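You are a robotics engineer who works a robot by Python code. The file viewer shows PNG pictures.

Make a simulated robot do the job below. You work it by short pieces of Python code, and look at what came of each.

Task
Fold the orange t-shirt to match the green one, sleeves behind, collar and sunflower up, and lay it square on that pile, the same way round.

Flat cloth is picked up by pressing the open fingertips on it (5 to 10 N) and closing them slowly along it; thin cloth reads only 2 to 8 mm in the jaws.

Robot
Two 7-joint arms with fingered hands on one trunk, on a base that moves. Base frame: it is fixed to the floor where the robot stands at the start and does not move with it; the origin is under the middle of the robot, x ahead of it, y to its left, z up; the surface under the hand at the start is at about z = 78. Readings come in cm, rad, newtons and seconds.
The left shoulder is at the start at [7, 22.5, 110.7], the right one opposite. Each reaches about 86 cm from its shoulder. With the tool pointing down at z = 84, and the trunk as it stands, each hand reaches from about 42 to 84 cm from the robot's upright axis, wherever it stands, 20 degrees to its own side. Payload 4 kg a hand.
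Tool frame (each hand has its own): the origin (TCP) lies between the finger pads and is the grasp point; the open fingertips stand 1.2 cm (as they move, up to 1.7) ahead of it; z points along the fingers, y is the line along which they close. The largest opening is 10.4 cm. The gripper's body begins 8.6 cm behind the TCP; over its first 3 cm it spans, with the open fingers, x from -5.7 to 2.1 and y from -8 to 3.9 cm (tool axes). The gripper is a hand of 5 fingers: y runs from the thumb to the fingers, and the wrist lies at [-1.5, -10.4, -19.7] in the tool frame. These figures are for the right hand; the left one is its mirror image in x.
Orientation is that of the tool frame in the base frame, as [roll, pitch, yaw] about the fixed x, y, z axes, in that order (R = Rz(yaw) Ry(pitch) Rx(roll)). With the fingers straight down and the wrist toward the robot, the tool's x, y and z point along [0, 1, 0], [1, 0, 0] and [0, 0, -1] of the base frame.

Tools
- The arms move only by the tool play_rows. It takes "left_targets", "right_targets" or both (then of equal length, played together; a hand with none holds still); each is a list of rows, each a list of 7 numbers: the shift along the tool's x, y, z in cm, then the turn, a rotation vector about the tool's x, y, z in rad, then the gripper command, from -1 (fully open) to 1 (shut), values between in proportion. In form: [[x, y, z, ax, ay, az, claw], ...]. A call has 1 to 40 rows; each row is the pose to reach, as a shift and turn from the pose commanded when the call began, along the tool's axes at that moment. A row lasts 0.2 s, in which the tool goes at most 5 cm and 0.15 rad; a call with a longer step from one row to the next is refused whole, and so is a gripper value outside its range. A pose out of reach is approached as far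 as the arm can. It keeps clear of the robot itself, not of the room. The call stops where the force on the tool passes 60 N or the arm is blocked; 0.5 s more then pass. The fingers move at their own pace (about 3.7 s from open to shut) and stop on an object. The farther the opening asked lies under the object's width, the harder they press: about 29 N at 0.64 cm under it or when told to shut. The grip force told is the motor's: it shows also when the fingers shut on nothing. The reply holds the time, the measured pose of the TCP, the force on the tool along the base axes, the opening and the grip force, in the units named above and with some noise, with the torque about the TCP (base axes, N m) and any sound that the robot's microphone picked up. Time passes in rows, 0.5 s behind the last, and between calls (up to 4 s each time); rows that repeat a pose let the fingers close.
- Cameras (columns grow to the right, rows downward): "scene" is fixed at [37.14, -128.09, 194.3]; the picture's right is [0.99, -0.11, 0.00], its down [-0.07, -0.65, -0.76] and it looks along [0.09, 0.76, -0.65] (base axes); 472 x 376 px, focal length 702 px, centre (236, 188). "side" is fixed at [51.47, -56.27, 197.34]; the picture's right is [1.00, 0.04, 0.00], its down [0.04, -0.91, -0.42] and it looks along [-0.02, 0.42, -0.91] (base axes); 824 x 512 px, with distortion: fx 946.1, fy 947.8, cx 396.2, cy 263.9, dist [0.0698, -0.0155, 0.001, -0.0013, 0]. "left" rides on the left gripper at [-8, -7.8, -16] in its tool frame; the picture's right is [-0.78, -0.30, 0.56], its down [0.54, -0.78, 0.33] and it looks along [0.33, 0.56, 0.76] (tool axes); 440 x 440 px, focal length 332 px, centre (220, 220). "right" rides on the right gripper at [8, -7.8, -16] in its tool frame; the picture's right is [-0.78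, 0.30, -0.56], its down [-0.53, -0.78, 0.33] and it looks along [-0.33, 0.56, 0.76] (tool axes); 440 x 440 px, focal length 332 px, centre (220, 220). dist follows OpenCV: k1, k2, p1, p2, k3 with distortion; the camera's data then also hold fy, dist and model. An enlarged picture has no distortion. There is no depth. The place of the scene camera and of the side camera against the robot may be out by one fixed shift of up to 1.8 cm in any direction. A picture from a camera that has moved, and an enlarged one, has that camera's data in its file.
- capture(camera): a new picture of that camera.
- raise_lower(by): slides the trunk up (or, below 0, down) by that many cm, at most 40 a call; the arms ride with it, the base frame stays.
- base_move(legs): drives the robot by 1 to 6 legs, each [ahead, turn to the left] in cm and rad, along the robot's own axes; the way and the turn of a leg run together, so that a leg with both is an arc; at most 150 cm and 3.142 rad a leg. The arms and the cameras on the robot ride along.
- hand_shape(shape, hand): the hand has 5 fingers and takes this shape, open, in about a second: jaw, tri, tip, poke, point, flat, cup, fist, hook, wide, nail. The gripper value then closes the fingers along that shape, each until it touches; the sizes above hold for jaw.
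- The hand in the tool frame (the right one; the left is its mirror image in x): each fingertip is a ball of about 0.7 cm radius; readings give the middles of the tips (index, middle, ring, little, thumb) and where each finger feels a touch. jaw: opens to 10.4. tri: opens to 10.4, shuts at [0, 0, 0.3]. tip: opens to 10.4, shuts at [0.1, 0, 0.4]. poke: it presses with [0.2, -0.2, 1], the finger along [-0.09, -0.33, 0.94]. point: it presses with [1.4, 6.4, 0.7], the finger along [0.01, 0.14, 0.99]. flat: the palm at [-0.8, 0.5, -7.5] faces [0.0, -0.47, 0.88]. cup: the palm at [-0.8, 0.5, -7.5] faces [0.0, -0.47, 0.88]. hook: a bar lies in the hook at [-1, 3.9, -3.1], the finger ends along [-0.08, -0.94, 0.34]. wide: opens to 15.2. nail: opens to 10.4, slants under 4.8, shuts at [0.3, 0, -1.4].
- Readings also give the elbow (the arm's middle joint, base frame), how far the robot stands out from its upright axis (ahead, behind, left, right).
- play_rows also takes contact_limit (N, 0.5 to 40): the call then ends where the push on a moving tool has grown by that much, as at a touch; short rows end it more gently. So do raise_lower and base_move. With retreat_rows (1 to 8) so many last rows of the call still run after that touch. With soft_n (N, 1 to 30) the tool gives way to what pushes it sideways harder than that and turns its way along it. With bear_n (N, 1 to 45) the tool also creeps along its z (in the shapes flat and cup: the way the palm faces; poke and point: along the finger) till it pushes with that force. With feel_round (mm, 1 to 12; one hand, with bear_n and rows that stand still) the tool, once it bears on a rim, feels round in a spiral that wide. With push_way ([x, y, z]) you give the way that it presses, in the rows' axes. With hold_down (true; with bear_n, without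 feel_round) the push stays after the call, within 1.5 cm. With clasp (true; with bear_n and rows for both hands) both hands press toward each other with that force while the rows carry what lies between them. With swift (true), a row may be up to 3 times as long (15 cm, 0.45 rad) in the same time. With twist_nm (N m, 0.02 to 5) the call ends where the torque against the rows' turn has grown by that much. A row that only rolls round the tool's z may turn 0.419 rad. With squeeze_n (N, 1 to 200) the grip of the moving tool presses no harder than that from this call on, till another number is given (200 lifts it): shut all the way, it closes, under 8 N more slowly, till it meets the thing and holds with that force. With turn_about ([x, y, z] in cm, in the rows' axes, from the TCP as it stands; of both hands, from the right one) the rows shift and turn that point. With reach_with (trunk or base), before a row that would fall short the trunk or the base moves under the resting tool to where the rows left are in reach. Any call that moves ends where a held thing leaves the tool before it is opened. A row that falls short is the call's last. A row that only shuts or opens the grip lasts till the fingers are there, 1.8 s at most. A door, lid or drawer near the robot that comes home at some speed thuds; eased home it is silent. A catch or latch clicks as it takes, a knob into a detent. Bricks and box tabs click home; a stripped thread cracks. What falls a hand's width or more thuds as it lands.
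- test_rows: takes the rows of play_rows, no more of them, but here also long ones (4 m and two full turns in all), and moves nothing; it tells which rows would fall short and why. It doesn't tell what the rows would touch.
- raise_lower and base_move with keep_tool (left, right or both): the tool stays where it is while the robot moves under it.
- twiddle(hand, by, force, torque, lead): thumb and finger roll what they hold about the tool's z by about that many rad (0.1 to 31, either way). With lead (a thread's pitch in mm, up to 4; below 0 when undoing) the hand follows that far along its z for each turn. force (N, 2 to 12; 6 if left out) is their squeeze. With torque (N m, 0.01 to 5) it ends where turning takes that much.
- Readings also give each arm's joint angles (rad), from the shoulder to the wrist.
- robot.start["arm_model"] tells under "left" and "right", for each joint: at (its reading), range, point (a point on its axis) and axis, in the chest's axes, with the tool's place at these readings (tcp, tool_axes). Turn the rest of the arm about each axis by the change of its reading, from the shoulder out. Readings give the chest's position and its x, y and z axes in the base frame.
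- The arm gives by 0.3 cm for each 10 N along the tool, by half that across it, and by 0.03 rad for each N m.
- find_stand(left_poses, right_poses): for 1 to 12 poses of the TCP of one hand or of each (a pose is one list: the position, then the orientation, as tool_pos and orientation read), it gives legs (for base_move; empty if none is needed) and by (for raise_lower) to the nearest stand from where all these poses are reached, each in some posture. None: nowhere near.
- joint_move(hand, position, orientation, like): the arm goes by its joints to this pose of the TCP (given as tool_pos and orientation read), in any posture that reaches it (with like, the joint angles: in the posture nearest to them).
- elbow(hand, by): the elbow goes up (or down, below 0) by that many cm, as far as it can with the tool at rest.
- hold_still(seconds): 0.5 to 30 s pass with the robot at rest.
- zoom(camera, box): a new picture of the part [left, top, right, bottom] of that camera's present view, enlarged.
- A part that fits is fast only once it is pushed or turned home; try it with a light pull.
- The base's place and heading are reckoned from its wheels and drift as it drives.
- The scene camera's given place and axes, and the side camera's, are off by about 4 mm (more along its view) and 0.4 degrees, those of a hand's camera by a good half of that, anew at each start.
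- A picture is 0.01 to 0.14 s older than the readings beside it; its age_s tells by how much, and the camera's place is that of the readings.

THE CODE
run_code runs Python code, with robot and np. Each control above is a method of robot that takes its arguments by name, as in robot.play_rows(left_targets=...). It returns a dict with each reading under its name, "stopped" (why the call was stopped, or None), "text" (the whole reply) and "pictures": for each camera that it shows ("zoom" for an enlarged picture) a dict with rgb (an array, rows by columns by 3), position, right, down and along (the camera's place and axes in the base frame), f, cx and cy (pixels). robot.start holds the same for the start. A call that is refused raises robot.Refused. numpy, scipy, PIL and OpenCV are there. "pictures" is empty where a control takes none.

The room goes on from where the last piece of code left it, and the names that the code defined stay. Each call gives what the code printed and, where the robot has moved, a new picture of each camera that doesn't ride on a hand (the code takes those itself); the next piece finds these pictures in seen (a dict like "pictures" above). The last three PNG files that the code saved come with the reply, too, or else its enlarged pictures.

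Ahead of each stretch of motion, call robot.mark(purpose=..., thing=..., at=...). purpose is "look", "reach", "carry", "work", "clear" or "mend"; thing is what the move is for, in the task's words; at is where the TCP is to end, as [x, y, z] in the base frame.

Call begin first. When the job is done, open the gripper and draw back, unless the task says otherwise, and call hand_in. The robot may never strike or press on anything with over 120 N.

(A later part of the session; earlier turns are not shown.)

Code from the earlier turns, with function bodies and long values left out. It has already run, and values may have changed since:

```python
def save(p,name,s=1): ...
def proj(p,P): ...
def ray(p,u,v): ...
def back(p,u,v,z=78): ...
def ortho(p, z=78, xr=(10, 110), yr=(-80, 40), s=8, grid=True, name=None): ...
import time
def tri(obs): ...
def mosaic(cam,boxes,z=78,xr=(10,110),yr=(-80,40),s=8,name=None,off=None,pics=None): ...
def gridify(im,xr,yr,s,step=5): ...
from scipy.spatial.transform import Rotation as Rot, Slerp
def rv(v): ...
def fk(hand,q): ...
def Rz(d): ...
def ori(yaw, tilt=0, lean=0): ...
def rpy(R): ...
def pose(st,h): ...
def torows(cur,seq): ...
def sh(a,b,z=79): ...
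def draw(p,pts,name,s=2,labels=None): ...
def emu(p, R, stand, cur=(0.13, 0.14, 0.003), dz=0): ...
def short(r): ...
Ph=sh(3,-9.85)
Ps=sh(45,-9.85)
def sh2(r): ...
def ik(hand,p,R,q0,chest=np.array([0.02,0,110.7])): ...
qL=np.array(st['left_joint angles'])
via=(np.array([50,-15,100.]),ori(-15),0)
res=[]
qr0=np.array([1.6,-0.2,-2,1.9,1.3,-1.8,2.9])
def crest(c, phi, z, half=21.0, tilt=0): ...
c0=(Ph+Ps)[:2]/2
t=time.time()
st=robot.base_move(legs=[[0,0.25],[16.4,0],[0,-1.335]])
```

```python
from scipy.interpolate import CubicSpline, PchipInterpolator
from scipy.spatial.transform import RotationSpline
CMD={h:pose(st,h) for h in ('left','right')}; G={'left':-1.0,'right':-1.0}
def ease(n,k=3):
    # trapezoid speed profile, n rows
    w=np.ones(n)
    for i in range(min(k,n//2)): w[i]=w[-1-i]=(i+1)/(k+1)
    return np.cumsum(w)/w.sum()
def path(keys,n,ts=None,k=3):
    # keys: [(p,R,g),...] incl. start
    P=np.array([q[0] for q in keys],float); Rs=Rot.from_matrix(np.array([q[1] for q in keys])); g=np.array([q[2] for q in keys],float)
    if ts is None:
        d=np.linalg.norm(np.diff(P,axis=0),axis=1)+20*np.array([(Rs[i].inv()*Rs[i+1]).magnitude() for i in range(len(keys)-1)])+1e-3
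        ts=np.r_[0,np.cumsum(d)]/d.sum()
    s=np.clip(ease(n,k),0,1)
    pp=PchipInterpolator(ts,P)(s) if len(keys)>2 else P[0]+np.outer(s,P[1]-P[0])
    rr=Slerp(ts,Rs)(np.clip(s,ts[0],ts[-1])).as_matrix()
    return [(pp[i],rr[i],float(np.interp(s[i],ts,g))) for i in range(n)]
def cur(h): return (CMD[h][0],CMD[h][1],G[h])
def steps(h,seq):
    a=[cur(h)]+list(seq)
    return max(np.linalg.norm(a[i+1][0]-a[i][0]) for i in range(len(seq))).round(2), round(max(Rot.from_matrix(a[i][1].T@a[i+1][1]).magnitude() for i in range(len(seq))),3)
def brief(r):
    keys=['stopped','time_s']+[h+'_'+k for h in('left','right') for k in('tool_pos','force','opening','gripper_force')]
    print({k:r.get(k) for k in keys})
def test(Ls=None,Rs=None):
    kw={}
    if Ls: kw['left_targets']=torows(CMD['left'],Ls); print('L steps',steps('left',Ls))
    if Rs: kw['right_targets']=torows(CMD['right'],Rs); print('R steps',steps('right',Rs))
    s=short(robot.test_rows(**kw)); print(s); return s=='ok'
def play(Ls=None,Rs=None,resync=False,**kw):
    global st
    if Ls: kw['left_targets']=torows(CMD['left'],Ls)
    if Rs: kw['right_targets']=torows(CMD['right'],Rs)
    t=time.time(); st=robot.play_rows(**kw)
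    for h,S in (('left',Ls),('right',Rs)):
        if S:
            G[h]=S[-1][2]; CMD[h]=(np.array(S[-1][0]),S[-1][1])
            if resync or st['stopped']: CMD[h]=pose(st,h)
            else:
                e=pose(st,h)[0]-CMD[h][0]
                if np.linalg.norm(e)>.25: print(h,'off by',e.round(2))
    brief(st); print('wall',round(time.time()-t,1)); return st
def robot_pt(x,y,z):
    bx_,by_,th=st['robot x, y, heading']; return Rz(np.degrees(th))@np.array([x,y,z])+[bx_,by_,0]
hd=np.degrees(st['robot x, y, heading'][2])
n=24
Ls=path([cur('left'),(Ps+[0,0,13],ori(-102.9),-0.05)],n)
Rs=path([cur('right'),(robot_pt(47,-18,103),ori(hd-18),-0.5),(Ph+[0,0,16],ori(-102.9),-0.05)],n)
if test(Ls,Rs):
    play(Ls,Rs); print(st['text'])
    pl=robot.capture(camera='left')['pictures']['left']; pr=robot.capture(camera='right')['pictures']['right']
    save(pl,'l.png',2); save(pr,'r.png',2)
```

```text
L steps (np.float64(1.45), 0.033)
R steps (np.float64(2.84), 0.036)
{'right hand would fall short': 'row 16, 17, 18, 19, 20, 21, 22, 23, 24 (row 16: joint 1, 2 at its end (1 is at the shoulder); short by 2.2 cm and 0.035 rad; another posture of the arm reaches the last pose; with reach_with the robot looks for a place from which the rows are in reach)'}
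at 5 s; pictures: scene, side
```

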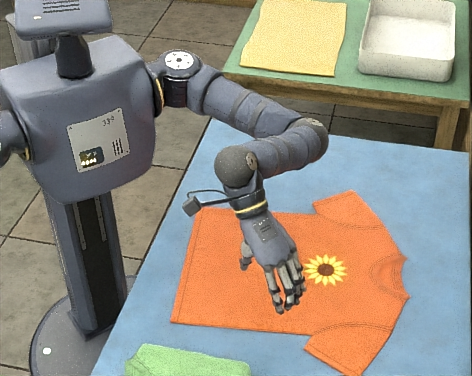

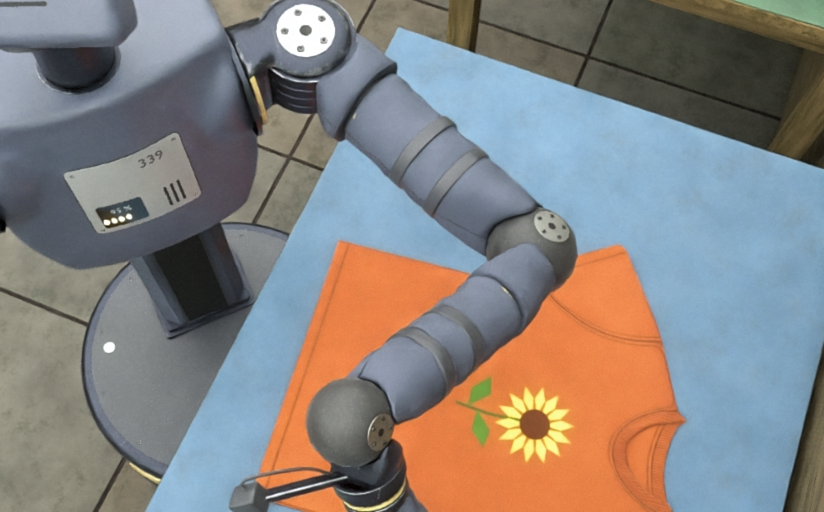

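```python
for v,yw in [((50,-15,100),-15),((52,-20,98),-15),((54,-20,100),-15),((50,-25,97),-10),((55,-15,98),-20),((48,-20,95),-15)]:
    Rs=path([cur('right'),(robot_pt(*v),ori(hd+yw),-0.5),(Ph+[0,0,16],ori(-102.9),-0.05)],n)
    ext=[(Ph+[0,0,d],ori(-102.9),0) for d in (8,0,10,20)]
    print(v,yw,sh2(robot.test_rows(right_targets=torows(CMD['right'],Rs+ext))))
```

```text
(50, -15, 100) -15 {'right': 'row 15, 16, 17, 18, 19, 20, 21, 22, 23, 24, 25, 26, 27, 28 (row 15: joint 1, 2 at its end '}
(52, -20, 98) -15 {'right': 'row 16, 17, 18, 19, 20, 21, 22, 23, 24, 25, 26, 27, 28 (row 16: joint 1, 2 at its end (1 i'}
(54, -20, 100) -15 {'right': 'row 16, 17, 18, 19, 20, 21, 22, 23, 24, 25, 26, 27, 28 (row 16: joint 1, 2 at its end (1 i'}
(50, -25, 97) -10 {'right': 'row 16, 17, 18, 19, 20, 21, 22, 23, 24, 25, 26, 27, 28 (row 16: joint 1, 2 at its end (1 i'}
(55, -15, 98) -20 {'right': 'row 15, 16, 17, 18, 19, 20, 21, 22, 23, 24, 25, 26, 27, 28 (row 15: joint 1, 2 at its end '}
(48, -20, 95) -15 {'right': 'row 16, 17, 18, 19, 20, 21, 22, 23, 24, 25, 26, 27, 28 (row 16: joint 1, 2 at its end (1 i'}
at 5 s; pictures: scene, side
```

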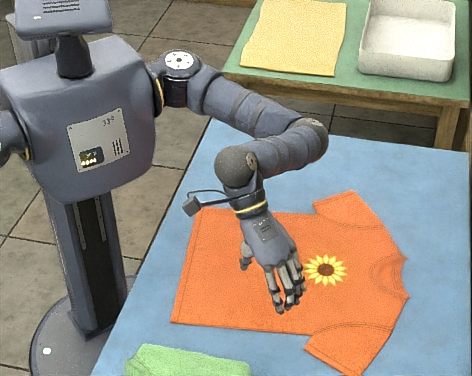

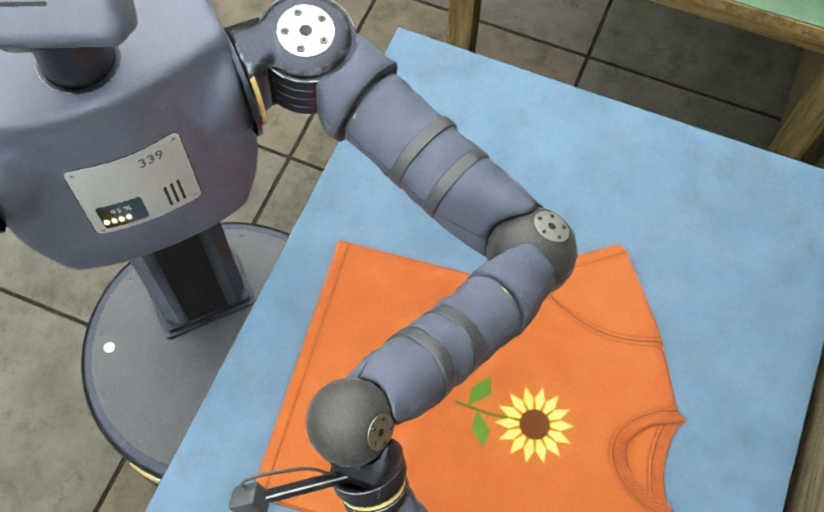

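```python
def chest_T(): 
    return np.array(st['chest position']),np.array(st['chest axes']).T
def ikw(hand,p,R,q0):
    c,A=chest_T(); return ik(hand,A.T@(np.array(p)-c),A.T@R,q0,chest=np.zeros(3))
def fkw(hand,q):
    c,A=chest_T(); p,R,pts=fk(hand,q); return A@p+c,A@R,pts@A.T+c
qa=np.array(st['right_joint angles']); qb,e,mg,_=ikw('right',Ph+[0,0,16],ori(-102.9),[2.18,-0.12,-1.89,1.94,1.71,-1.59,2.63]); print(qb.round(2),e)
zs=[]
for s in np.linspace(0,1,9):
    p,R,pts=fkw('right',qa+s*(qb-qa)); zs.append(p[2]); print(p.round(0),pts[3].round(0),pts[5].round(0))
if min(zs)>90:
    Ls=path([cur('left'),(Ps+[0,0,13],ori(-102.9),-0.05)],12)
    if test(Ls):
        play(Ls)
        st=robot.joint_move(hand='right',position=list(Ph+[0,0,16]),orientation=list(rpy(ori(-102.9))),like=list(qb))
        CMD['right']=pose(st,'right'); print(st['text'])
        pl=robot.capture(camera='left')['pictures']['left']; pr=robot.capture(camera='right')['pictures']['right']
        save(pl,'l.png',2); save(pr,'r.png',2)
```

```text
[ 2.21 -0.14 -1.87  1.94  1.75 -1.59  2.62] 0.004465147483290072
[ -4. -50. 108.] [-30. -18. 124.] [-10. -42. 128.]
[  2. -50. 104.] [-32. -24. 116.] [-10. -45. 123.]
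[ 10. -48. 102.] [-29. -30. 111.] [ -4. -47. 119.]
[ 19. -45. 102.] [-23. -37. 108.] [  4. -48. 118.]
[ 27. -39. 103.] [-15. -42. 109.] [ 14. -46. 119.]
[ 33. -33. 102.] [ -6. -45. 113.] [ 23. -40. 121.]
[ 36. -27. 100.] [  3. -44. 119.] [ 31. -32. 121.]
[ 38. -25.  97.] [ 10. -40. 125.] [ 36. -23. 119.]
[ 37. -26.  95.] [ 17. -33. 130.] [ 38. -16. 115.]
L steps (np.float64(3.38), 0.078)
ok
{'stopped': None, 'time_s': 8.3, 'left_tool_pos': [78.39, -35.77, 91.93], 'left_force': [-0.2, -2.0, 1.5], 'left_opening': 5.4, 'left_gripper_force': 0.0, 'right_tool_pos': [-3.96, -50.12, 107.92], 'right_force': [-0.1, -0.5, -0.8], 'right_opening': 10.37, 'right_gripper_force': 0.0}
wall 2.4
time_s: 12.8
left_tool_pos: [78.41, -35.76, 91.93]
left_orientation: [3.14, 0.002, -0.223]
left_force: [-0.6, -1.6, 0.2]
left_torque: [0.36, -0.04, -0.18]
left_opening: 5.4
left_gripper_force: 0.0
left_shape: jaw
left_fingertips: [[-0.56, 3.45, 0.41], [1.16, 3.42, 0.39], [2.68, 3.48, 0.02], [4.24, 3.71, -1.18], [0.01, -3.51, 0.37]]
left_joint angles: [1.176, 0.92, -0.845, 1.211, 1.527, -1.295, -0.546]
left_elbow: [70.8, 1.9, 103.7]
right_tool_pos: [37.43, -26.46, 94.99]
right_orientation: [3.14, 0.0, -0.229]
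right_force: [-0.4, 0.9, 0.9]
right_torque: [-0.05, 0.0, 0.12]
right_opening: 10.37
right_gripper_force: 0.0
right_shape: jaw
right_fingertips: [[0.63, 5.79, 0.31], [-1.15, 5.94, 0.44], [-2.81, 5.9, 0.01], [-4.3, 5.71, -1.91], [0.02, -5.94, 0.19]]
right_joint angles: [1.99, -0.087, -1.724, 1.939, 1.606, -1.831, 2.653]
right_elbow: [17.2, -36.9, 123.7]
trunk travel left (down, up): [-60.2, 33.8]
robot x, y, heading: [15.94, 4.09, -1.099]
stands out: [71.0, 27.0, 55.0, 31.0]
chest position: [15.96, 4.11, 110.64]
chest axes: [[0.4581, -0.8889, -0.0002], [0.8889, 0.4581, -0.0004], [0.0004, 0.0, 1.0]]
at 13 s; pictures: scene, side, l.png, r.png
```

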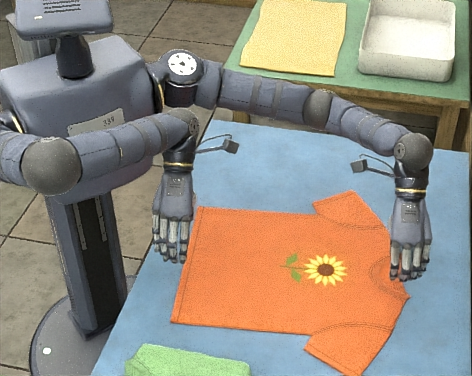

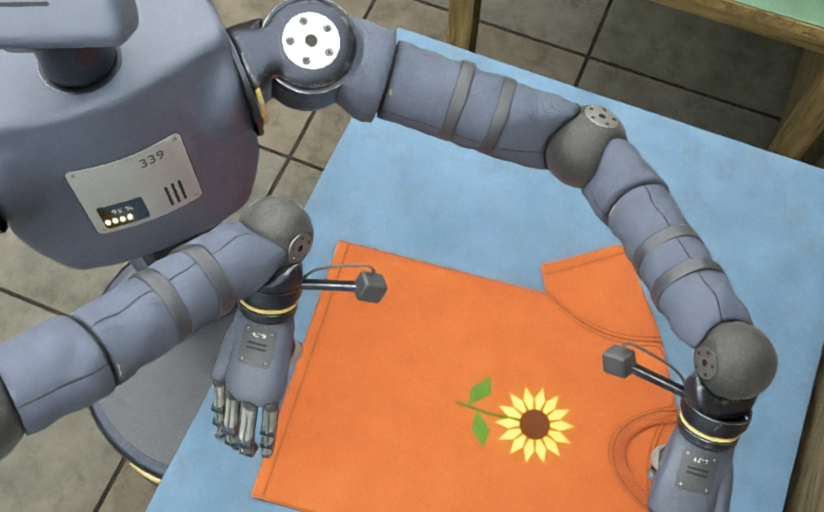

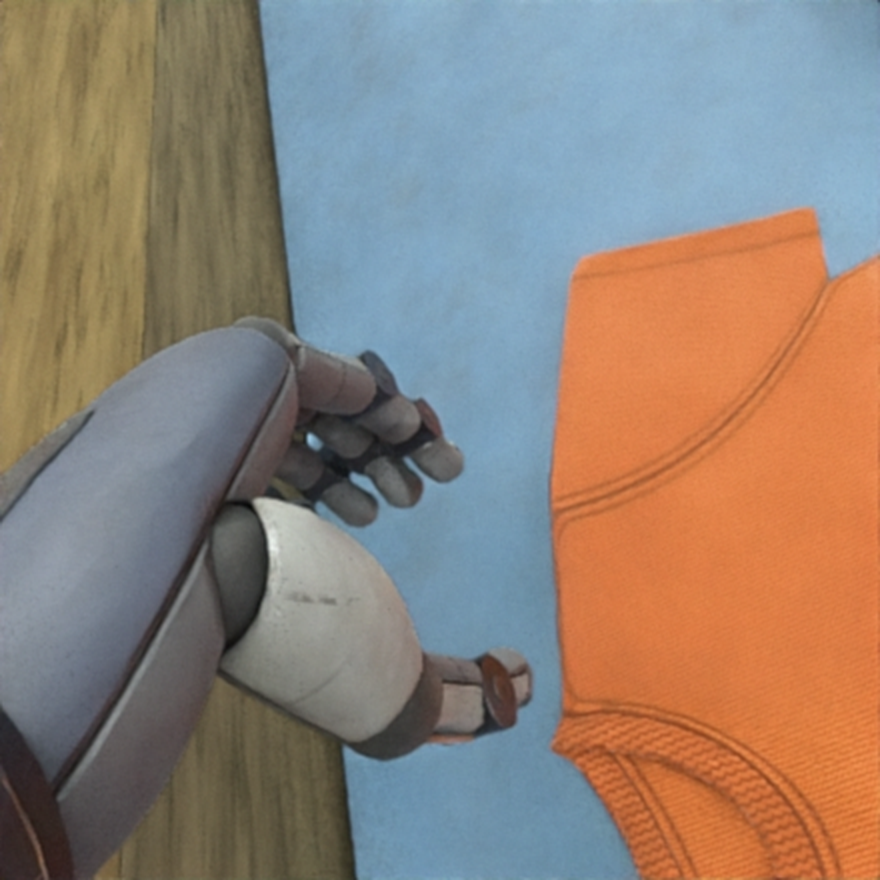

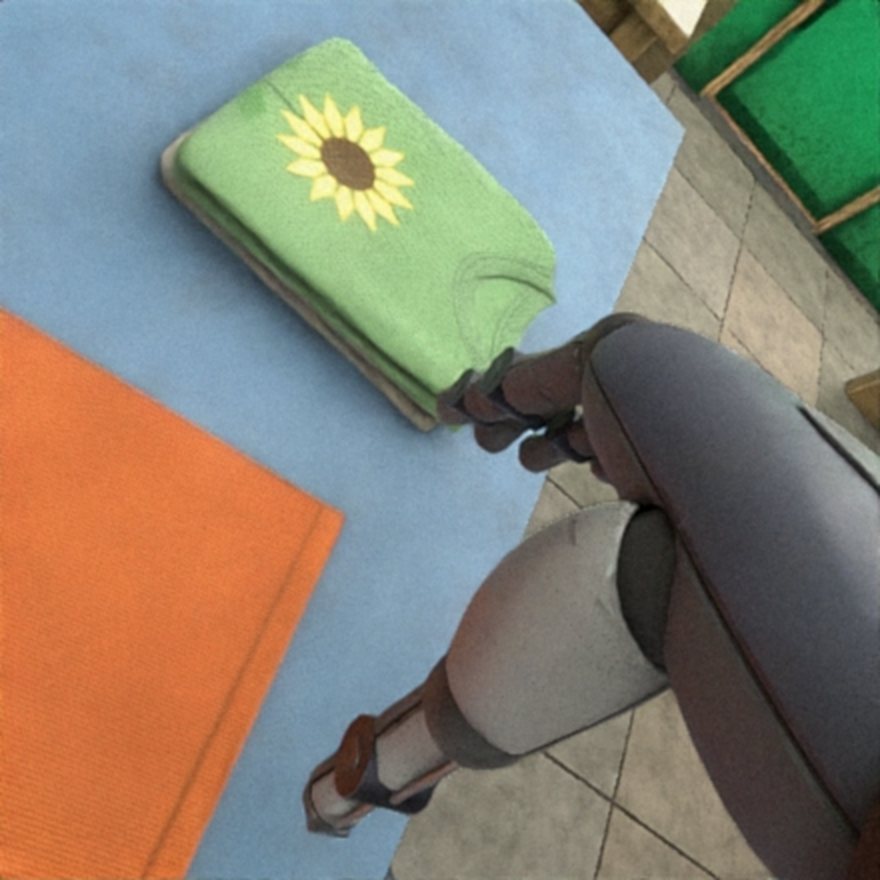

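```python
pile_pics=mosaic('right',[[70,5,300,235]],z=81.2,xr=(12,54),yr=(-74,-32),s=21,name='m1.png')
a=mosaic('right',[[0,140,300,440]],z=78.2,xr=(25,55),yr=(-45,-15),s=25,name='m2.png')
b=mosaic('left',[[200,80,440,320],[200,200,440,440]],z=78.2,xr=(55,90),yr=(-55,-20),s=25,name='m3.png')
```

```text
at 13 s; pictures: m1.png, m2.png, m3.png
```

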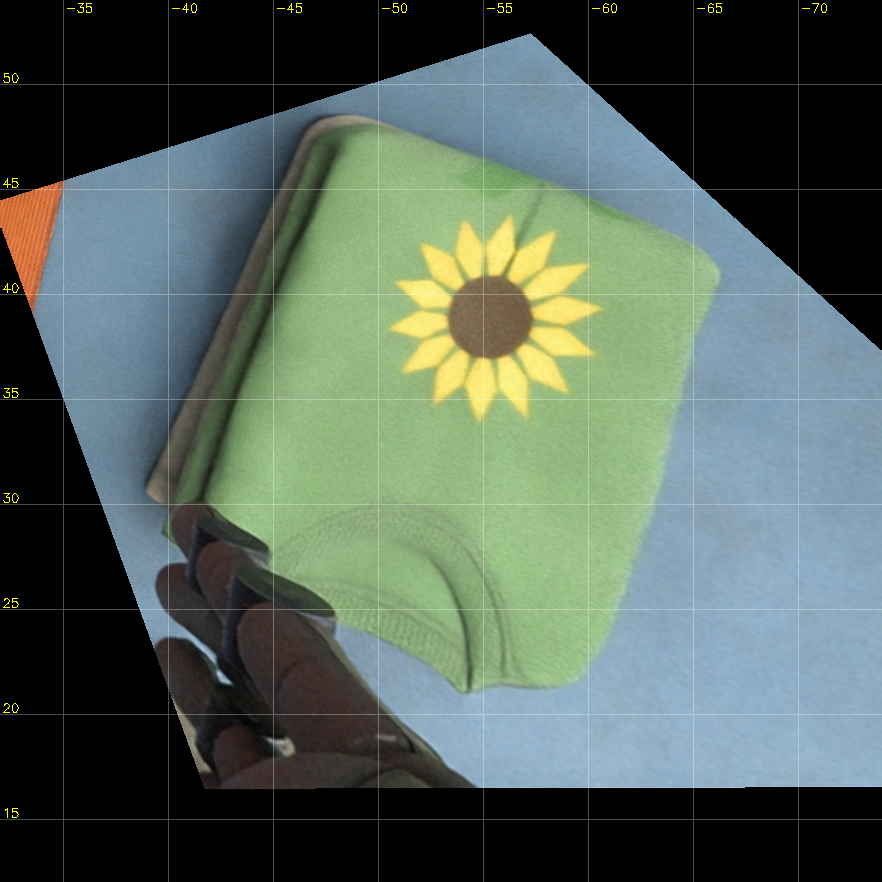

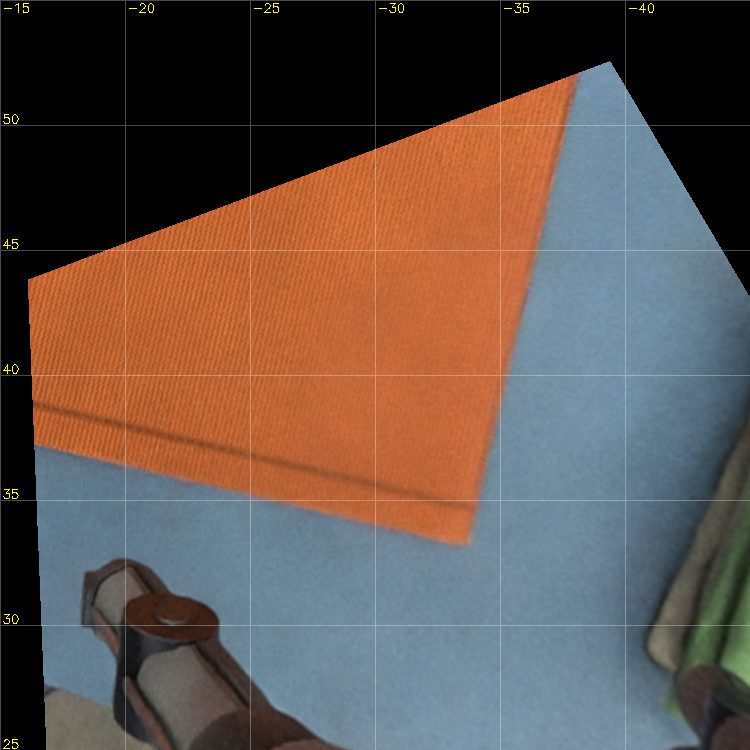

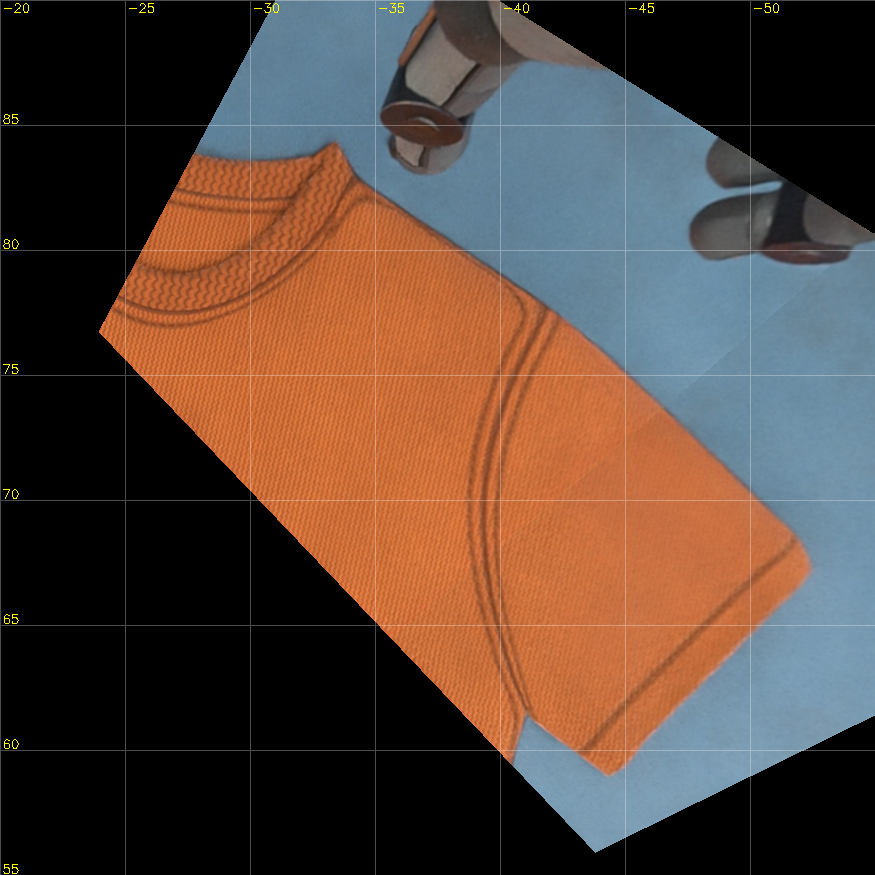

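```python
Ph=sh(3.2,-9.85)+[0.45,0.4,0]; Ps=sh(44.6,-9.85)+[0.1,-0.25,0]
Ry=ori(-102.9)
def Z(p,z): return np.array([p[0],p[1],z],float)
n=10
Ls=path([cur('left'),(Z(Ps,80.6),Ry,-0.05)],n)
Rs=path([cur('right'),(Z(Ph,80.6),Ry,-0.05)],n)
Rs=[(p,R,-0.05) for p,R,g in Rs]
if test(Ls,Rs):
    play(Ls,Rs)
    play([cur('left')]*8,[cur('right')]*8,bear_n=8,resync=True); print(st['text'])
    pl=robot.capture(camera='left')['pictures']['left']; pr=robot.capture(camera='right')['pictures']['right']
    save(pl,'l.png',2); save(pr,'r.png',2)
```

```text
L steps (np.float64(1.63), 0.0)
R steps (np.float64(2.06), 0.001)
ok
{'stopped': None, 'time_s': 15.1, 'left_tool_pos': [78.15, -35.89, 80.52], 'left_force': [-0.3, -2.7, -0.5], 'left_opening': 5.4, 'left_gripper_force': 0.1, 'right_tool_pos': [38.09, -26.03, 80.56], 'right_force': [0.4, 0.5, 0.9], 'right_opening': 5.36, 'right_gripper_force': 0.1}
wall 2.5
{'stopped': None, 'time_s': 16.8, 'left_tool_pos': [78.07, -35.93, 79.29], 'left_force': [-0.2, -1.1, 6.8], 'left_opening': 5.4, 'left_gripper_force': 0.1, 'right_tool_pos': [38.03, -25.98, 79.29], 'right_force': [0.5, 0.8, 6.3], 'right_opening': 5.36, 'right_gripper_force': 0.0}
wall 20.3
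time_s: 16.8
left_tool_pos: [78.07, -35.93, 79.29]
left_orientation: [3.136, -0.002, -0.222]
left_force: [-0.2, -1.1, 6.8]
left_mean force: [0.02, -1.99, 2.95]
left_torque: [0.16, 0.14, -0.3]
left_opening: 5.4
left_gripper_force: 0.1
left_shape: jaw
left_fingertips: [[-0.56, 3.45, 0.41], [1.16, 3.42, 0.39], [2.68, 3.48, 0.02], [4.24, 3.71, -1.18], [0.01, -3.51, 0.37]]
left_joint angles: [0.965, 0.876, -0.874, 1.138, 1.534, -1.056, -0.672]
left_elbow: [69.5, 2.41, 99.0]
right_tool_pos: [38.03, -25.98, 79.29]
right_orientation: [3.14, 0.0, -0.22]
right_force: [0.5, 0.8, 6.3]
right_mean force: [0.78, 0.5, 1.74]
right_torque: [-0.21, 0.09, -0.05]
right_opening: 5.36
right_gripper_force: 0.0
right_shape: jaw
right_fingertips: [[0.66, 3.37, 0.36], [-1.12, 3.39, 0.22], [-2.64, 3.51, 0.07], [-4.17, 3.65, -1.17], [-0.02, -3.55, 0.33]]
right_joint angles: [1.393, -0.106, -1.815, 1.855, 1.049, -1.991, 2.658]
right_elbow: [18.6, -38.4, 104.4]
left joints allow a turn about the tool's z of: [0.698, -2.967]
right joints allow a turn about the tool's z of: [0.349, -2.443]
trunk travel left (down, up): [-60.2, 33.8]
robot x, y, heading: [15.94, 4.09, -1.099]
stands out: [71.0, 27.0, 54.0, 31.0]
chest position: [15.81, 4.23, 110.66]
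chest axes: [[0.4582, -0.8889, 0.0016], [0.8889, 0.4582, 0.0005], [-0.0012, 0.0012, 1.0]]
at 17 s; pictures: scene, side, l.png, r.png
```

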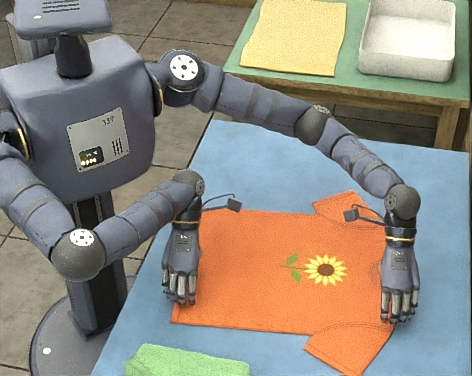

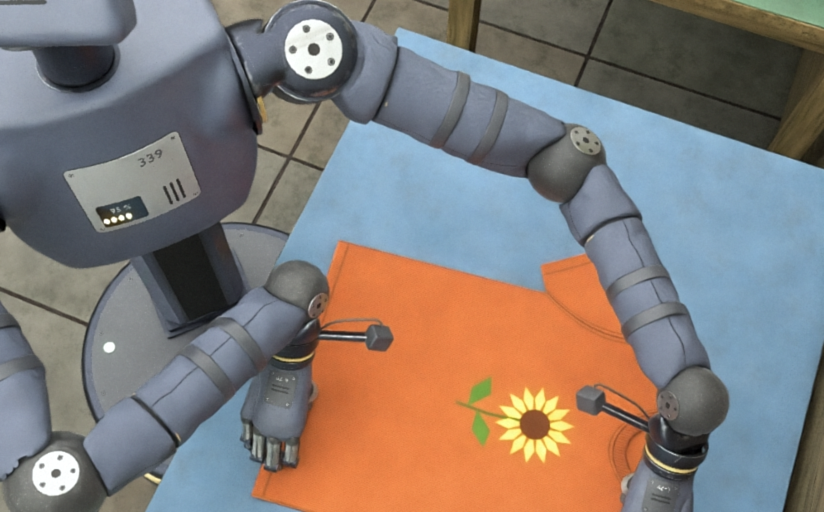

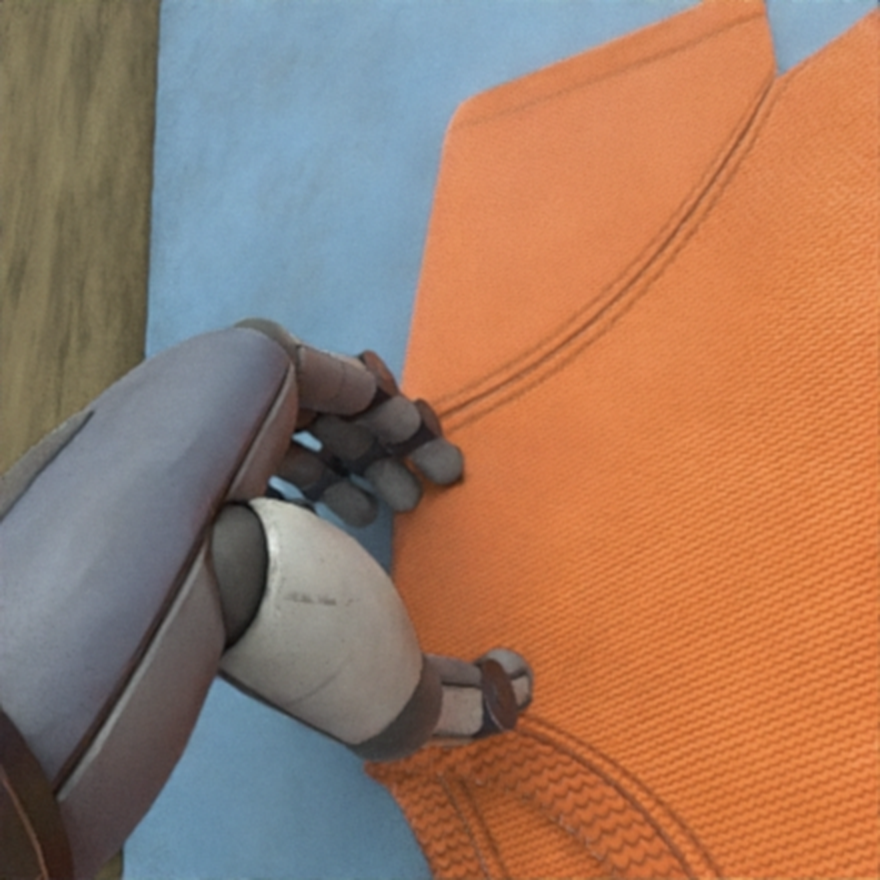

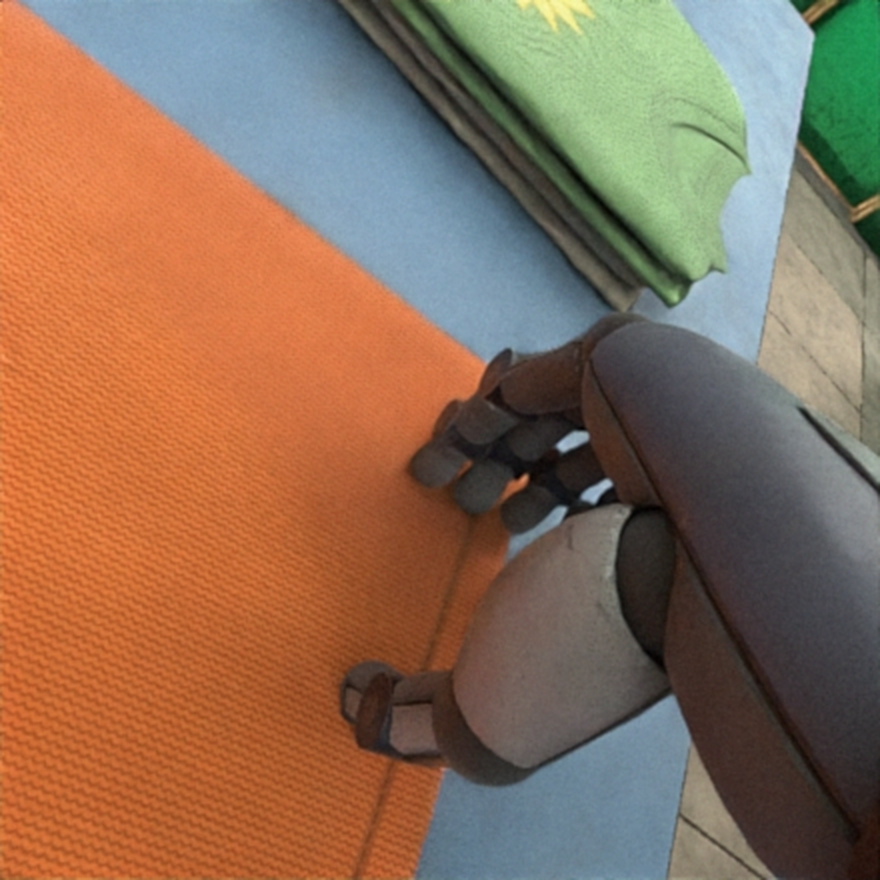

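```python
gs=list(np.linspace(-0.05,1,14)[1:])+[1]*3
play([(CMD['left'][0],CMD['left'][1],g) for g in gs],[(CMD['right'][0],CMD['right'][1],g) for g in gs],bear_n=8,resync=True); print(st['text'])
def hands(s=2):
    global pl,pr
    pl=robot.capture(camera='left')['pictures']['left']; pr=robot.capture(camera='right')['pictures']['right']
    save(pl,'l.png',s); save(pr,'r.png',s)
hands()
```

```text
{'stopped': None, 'time_s': 22.7, 'left_tool_pos': [77.98, -35.98, 79.24], 'left_force': [0.3, -2.4, 7.6], 'left_opening': 0.61, 'left_gripper_force': 29.0, 'right_tool_pos': [38.07, -26.0, 79.27], 'right_force': [-0.3, 0.7, 9.7], 'right_opening': 0.8, 'right_gripper_force': 29.2}
wall 125.6
time_s: 22.7
left_tool_pos: [77.98, -35.98, 79.24]
left_orientation: [3.131, -0.002, -0.223]
left_force: [0.3, -2.4, 7.6]
left_mean force: [0.2, -2.35, 7.79]
left_torque: [0.15, 0.04, -0.17]
left_opening: 0.61
left_gripper_force: 29.0
left_shape: jaw
left_fingertips: [[-0.2, 1.2, 0.43], [1.21, 1.02, 0.32], [2.73, 0.64, 0.05], [4.21, 0.8, -1.18], [0.0, -0.4, 0.07]]
left_joint angles: [0.96, 0.878, -0.871, 1.141, 1.536, -1.052, -0.675]
left_elbow: [69.5, 2.5, 98.9]
right_tool_pos: [38.07, -26.0, 79.27]
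right_orientation: [3.138, -0.003, -0.218]
right_force: [-0.3, 0.7, 9.7]
right_mean force: [0.85, -0.04, 7.7]
right_torque: [-0.38, 0.21, 0.02]
right_opening: 0.8
right_gripper_force: 29.2
right_shape: jaw
right_fingertips: [[0.27, 1.21, 0.44], [-1.12, 1.05, 0.27], [-2.69, 0.71, 0.14], [-4.37, 0.86, -1.18], [-0.08, -0.07, -0.1]]
right_joint angles: [1.391, -0.106, -1.815, 1.855, 1.044, -1.993, 2.66]
right_elbow: [18.6, -38.4, 104.4]
left joints allow a turn about the tool's z of: [0.698, -2.967]
right joints allow a turn about the tool's z of: [0.349, -2.443]
trunk travel left (down, up): [-60.2, 33.8]
robot x, y, heading: [15.94, 4.09, -1.099]
stands out: [70.0, 27.0, 54.0, 31.0]
chest position: [15.81, 4.22, 110.65]
chest axes: [[0.458, -0.8889, 0.0014], [0.8889, 0.458, 0.0005], [-0.0011, 0.001, 1.0]]
at 23 s; pictures: scene, side, l.png, r.png
```

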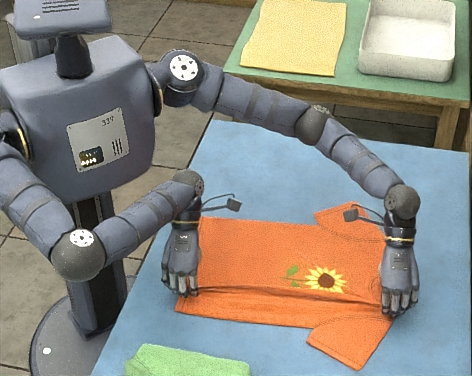

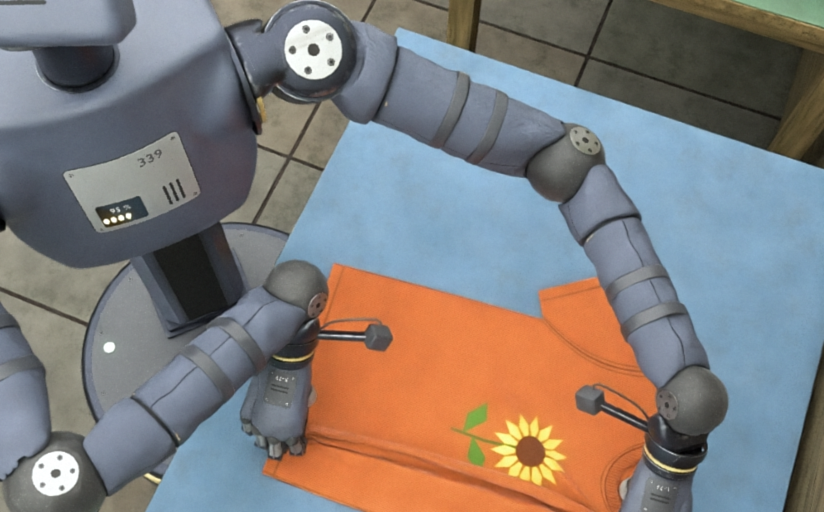

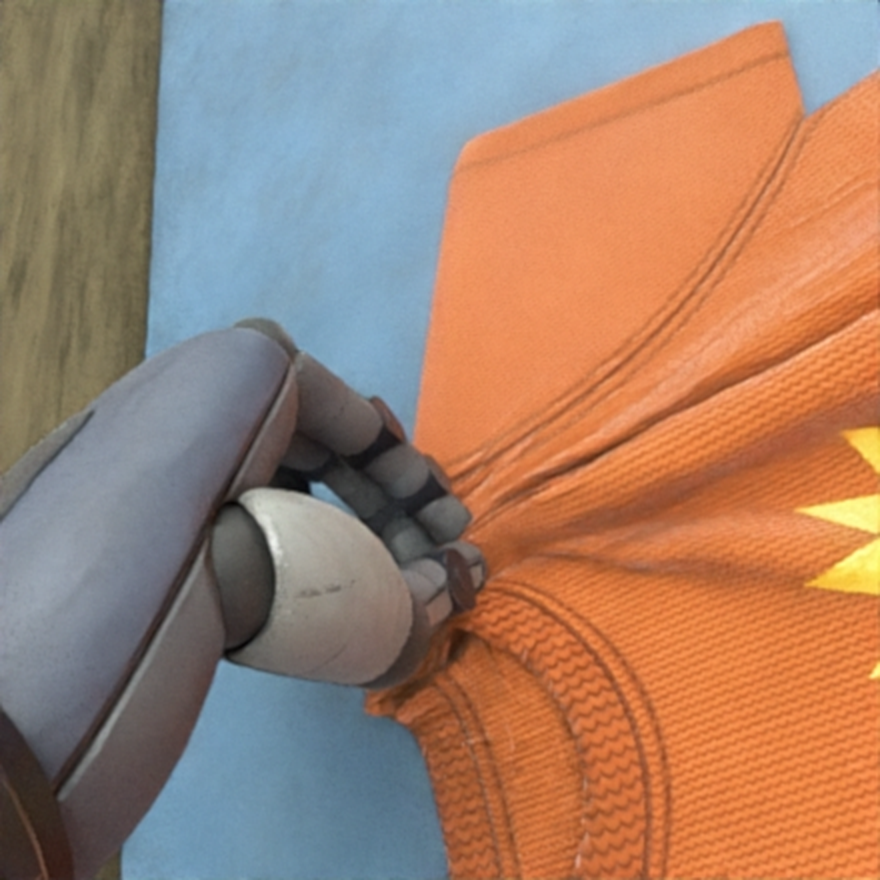

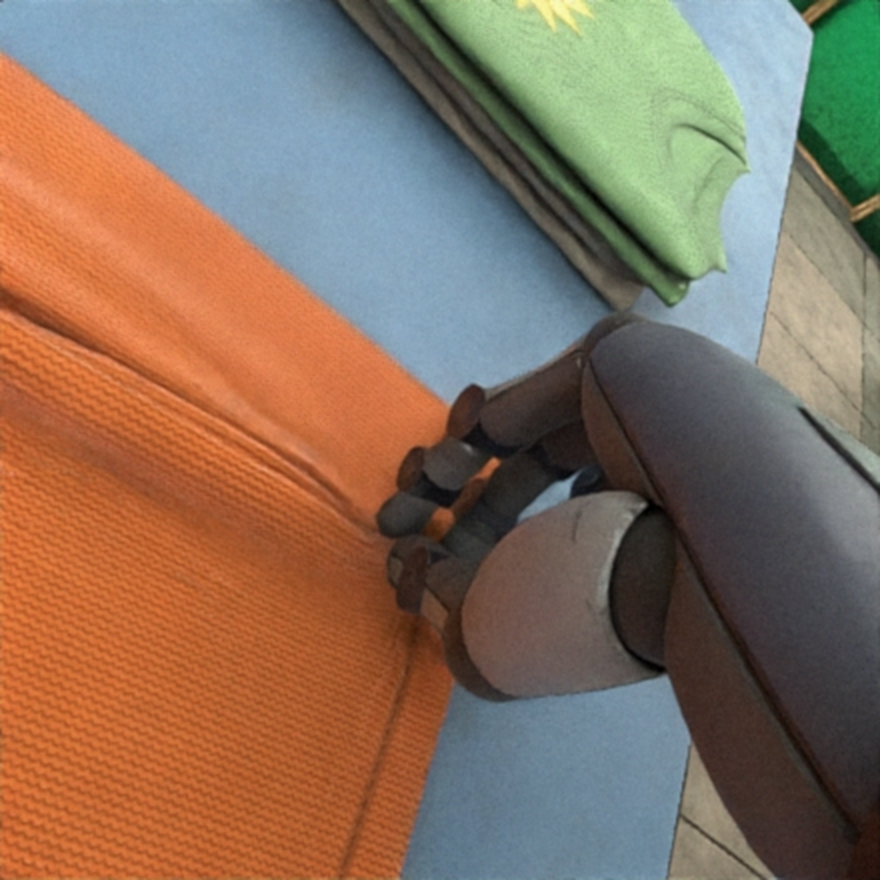

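```python
robot.mark(purpose='work',thing='orange t-shirt',at=[38.1,-26,89.3])
pL0,pR0=CMD['left'][0].copy(),CMD['right'][0].copy()
HALF=np.linalg.norm((pL0-pR0)[:2])/2; c0=(pL0+pR0)[:2]/2; phi0=np.degrees(np.arctan2(*(pL0-pR0)[[1,0]])); print(HALF,c0,phi0)
n=10
Ls=path([cur('left'),(pL0+[0,0,10],Ry,1)],n); Rs=path([cur('right'),(pR0+[0,0,10],Ry,1)],n)
if test(Ls,Rs):
    play(Ls,Rs); hands()
```

```text
20.56944639507831 [ 58.025 -30.99 ] -14.039621358472795
L steps (np.float64(1.43), 0.002)
R steps (np.float64(1.43), 0.001)
ok
left off by [ 0.14  0.   -0.55]
right off by [ 0.05 -0.06 -0.39]
{'stopped': None, 'time_s': 25.5, 'left_tool_pos': [78.12, -35.98, 88.69], 'left_force': [-1.9, -0.6, -0.7], 'left_opening': 0.27, 'left_gripper_force': 29.3, 'right_tool_pos': [38.12, -26.06, 88.88], 'right_force': [0.5, 0.1, -0.4], 'right_opening': 0.23, 'right_gripper_force': 28.7}
wall 47.6
at 26 s; pictures: scene, side, l.png, r.png
```

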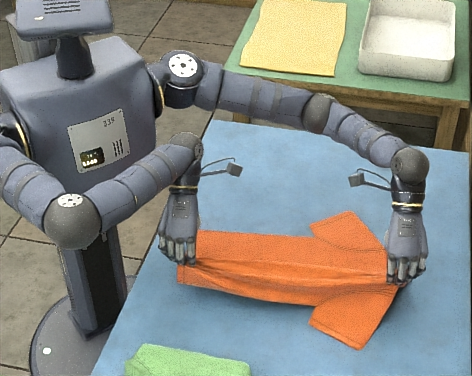

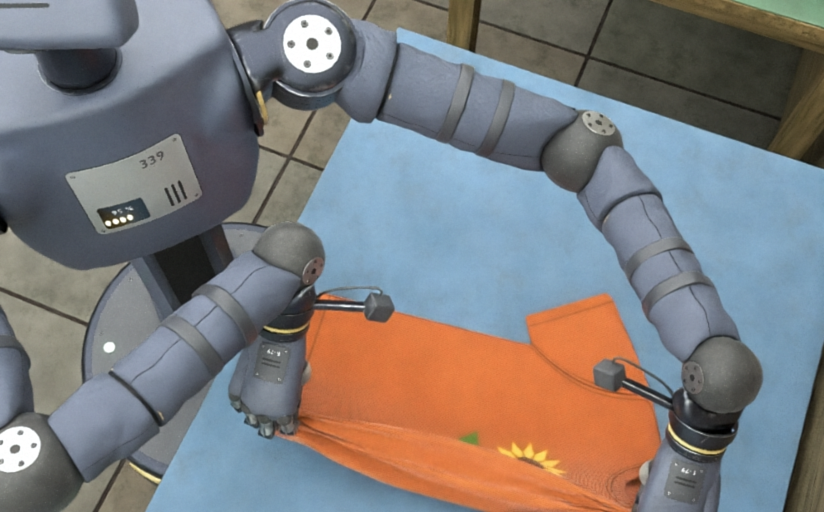

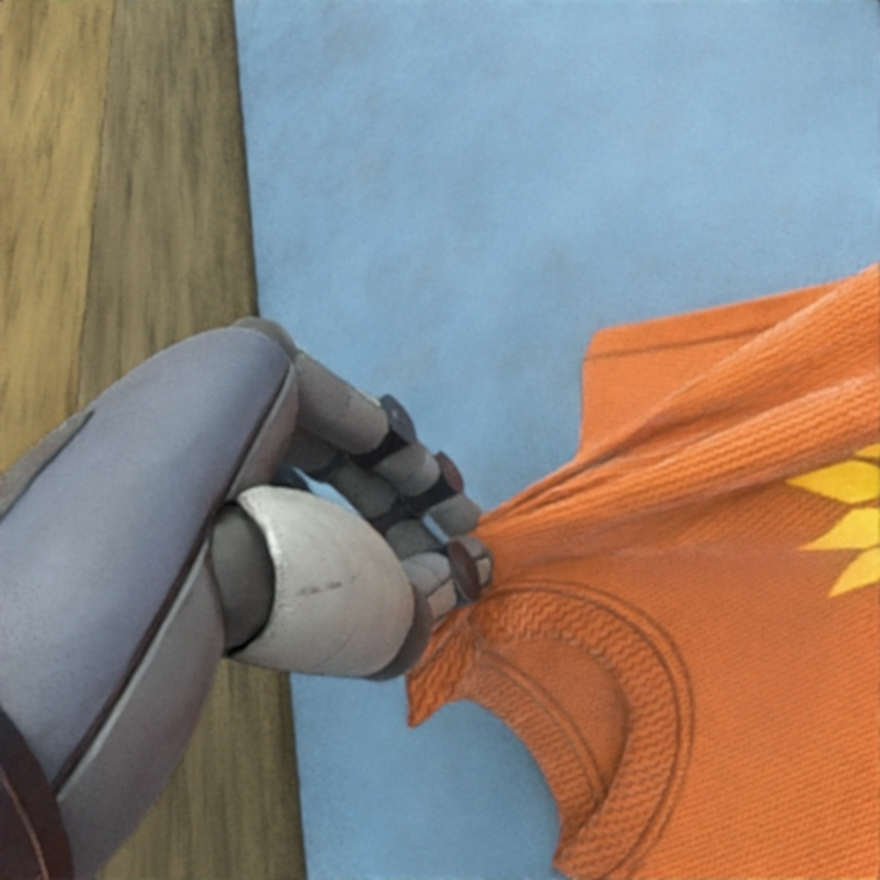

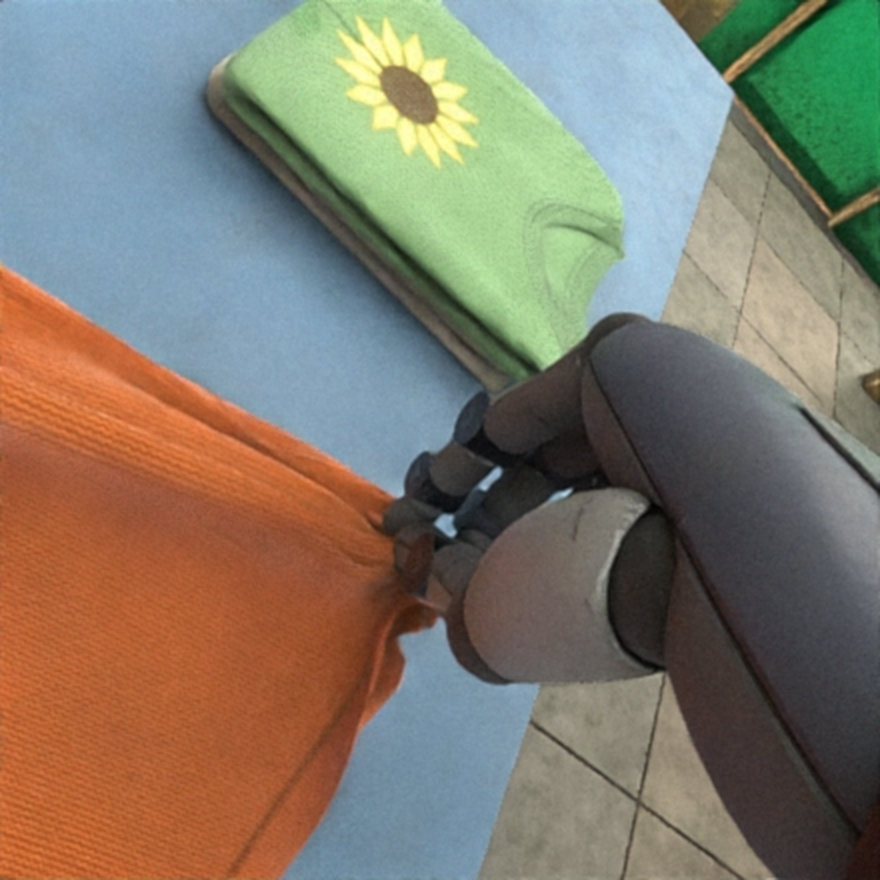

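```python
def zm(cam,box,name,s=2):
    z=robot.zoom(camera=cam,box=box)['pictures']['zoom']; save(z,name,s); return z
z1=zm('right',[120,230,260,440],'z1.png'); z2=zm('scene',[150,220,310,330],'z2.png'); z3=zm('scene',[290,220,440,360],'z3.png')
print(st['left_fingertips'],st['right_fingertips'])
```

```text
[[-0.55, 1.2, 0.49], [1.14, 0.76, 0.35], [2.73, 0.43, 0.0], [4.16, 0.61, -1.27], [-0.24, -0.19, 0.1]] [[0.73, 1.3, 0.47], [-1.03, 0.51, 0.25], [-2.68, 0.34, 0.12], [-4.3, 0.66, -1.13], [0.23, 0.4, -0.01]]
at 26 s; pictures: z1.png, z2.png, z3.png
```

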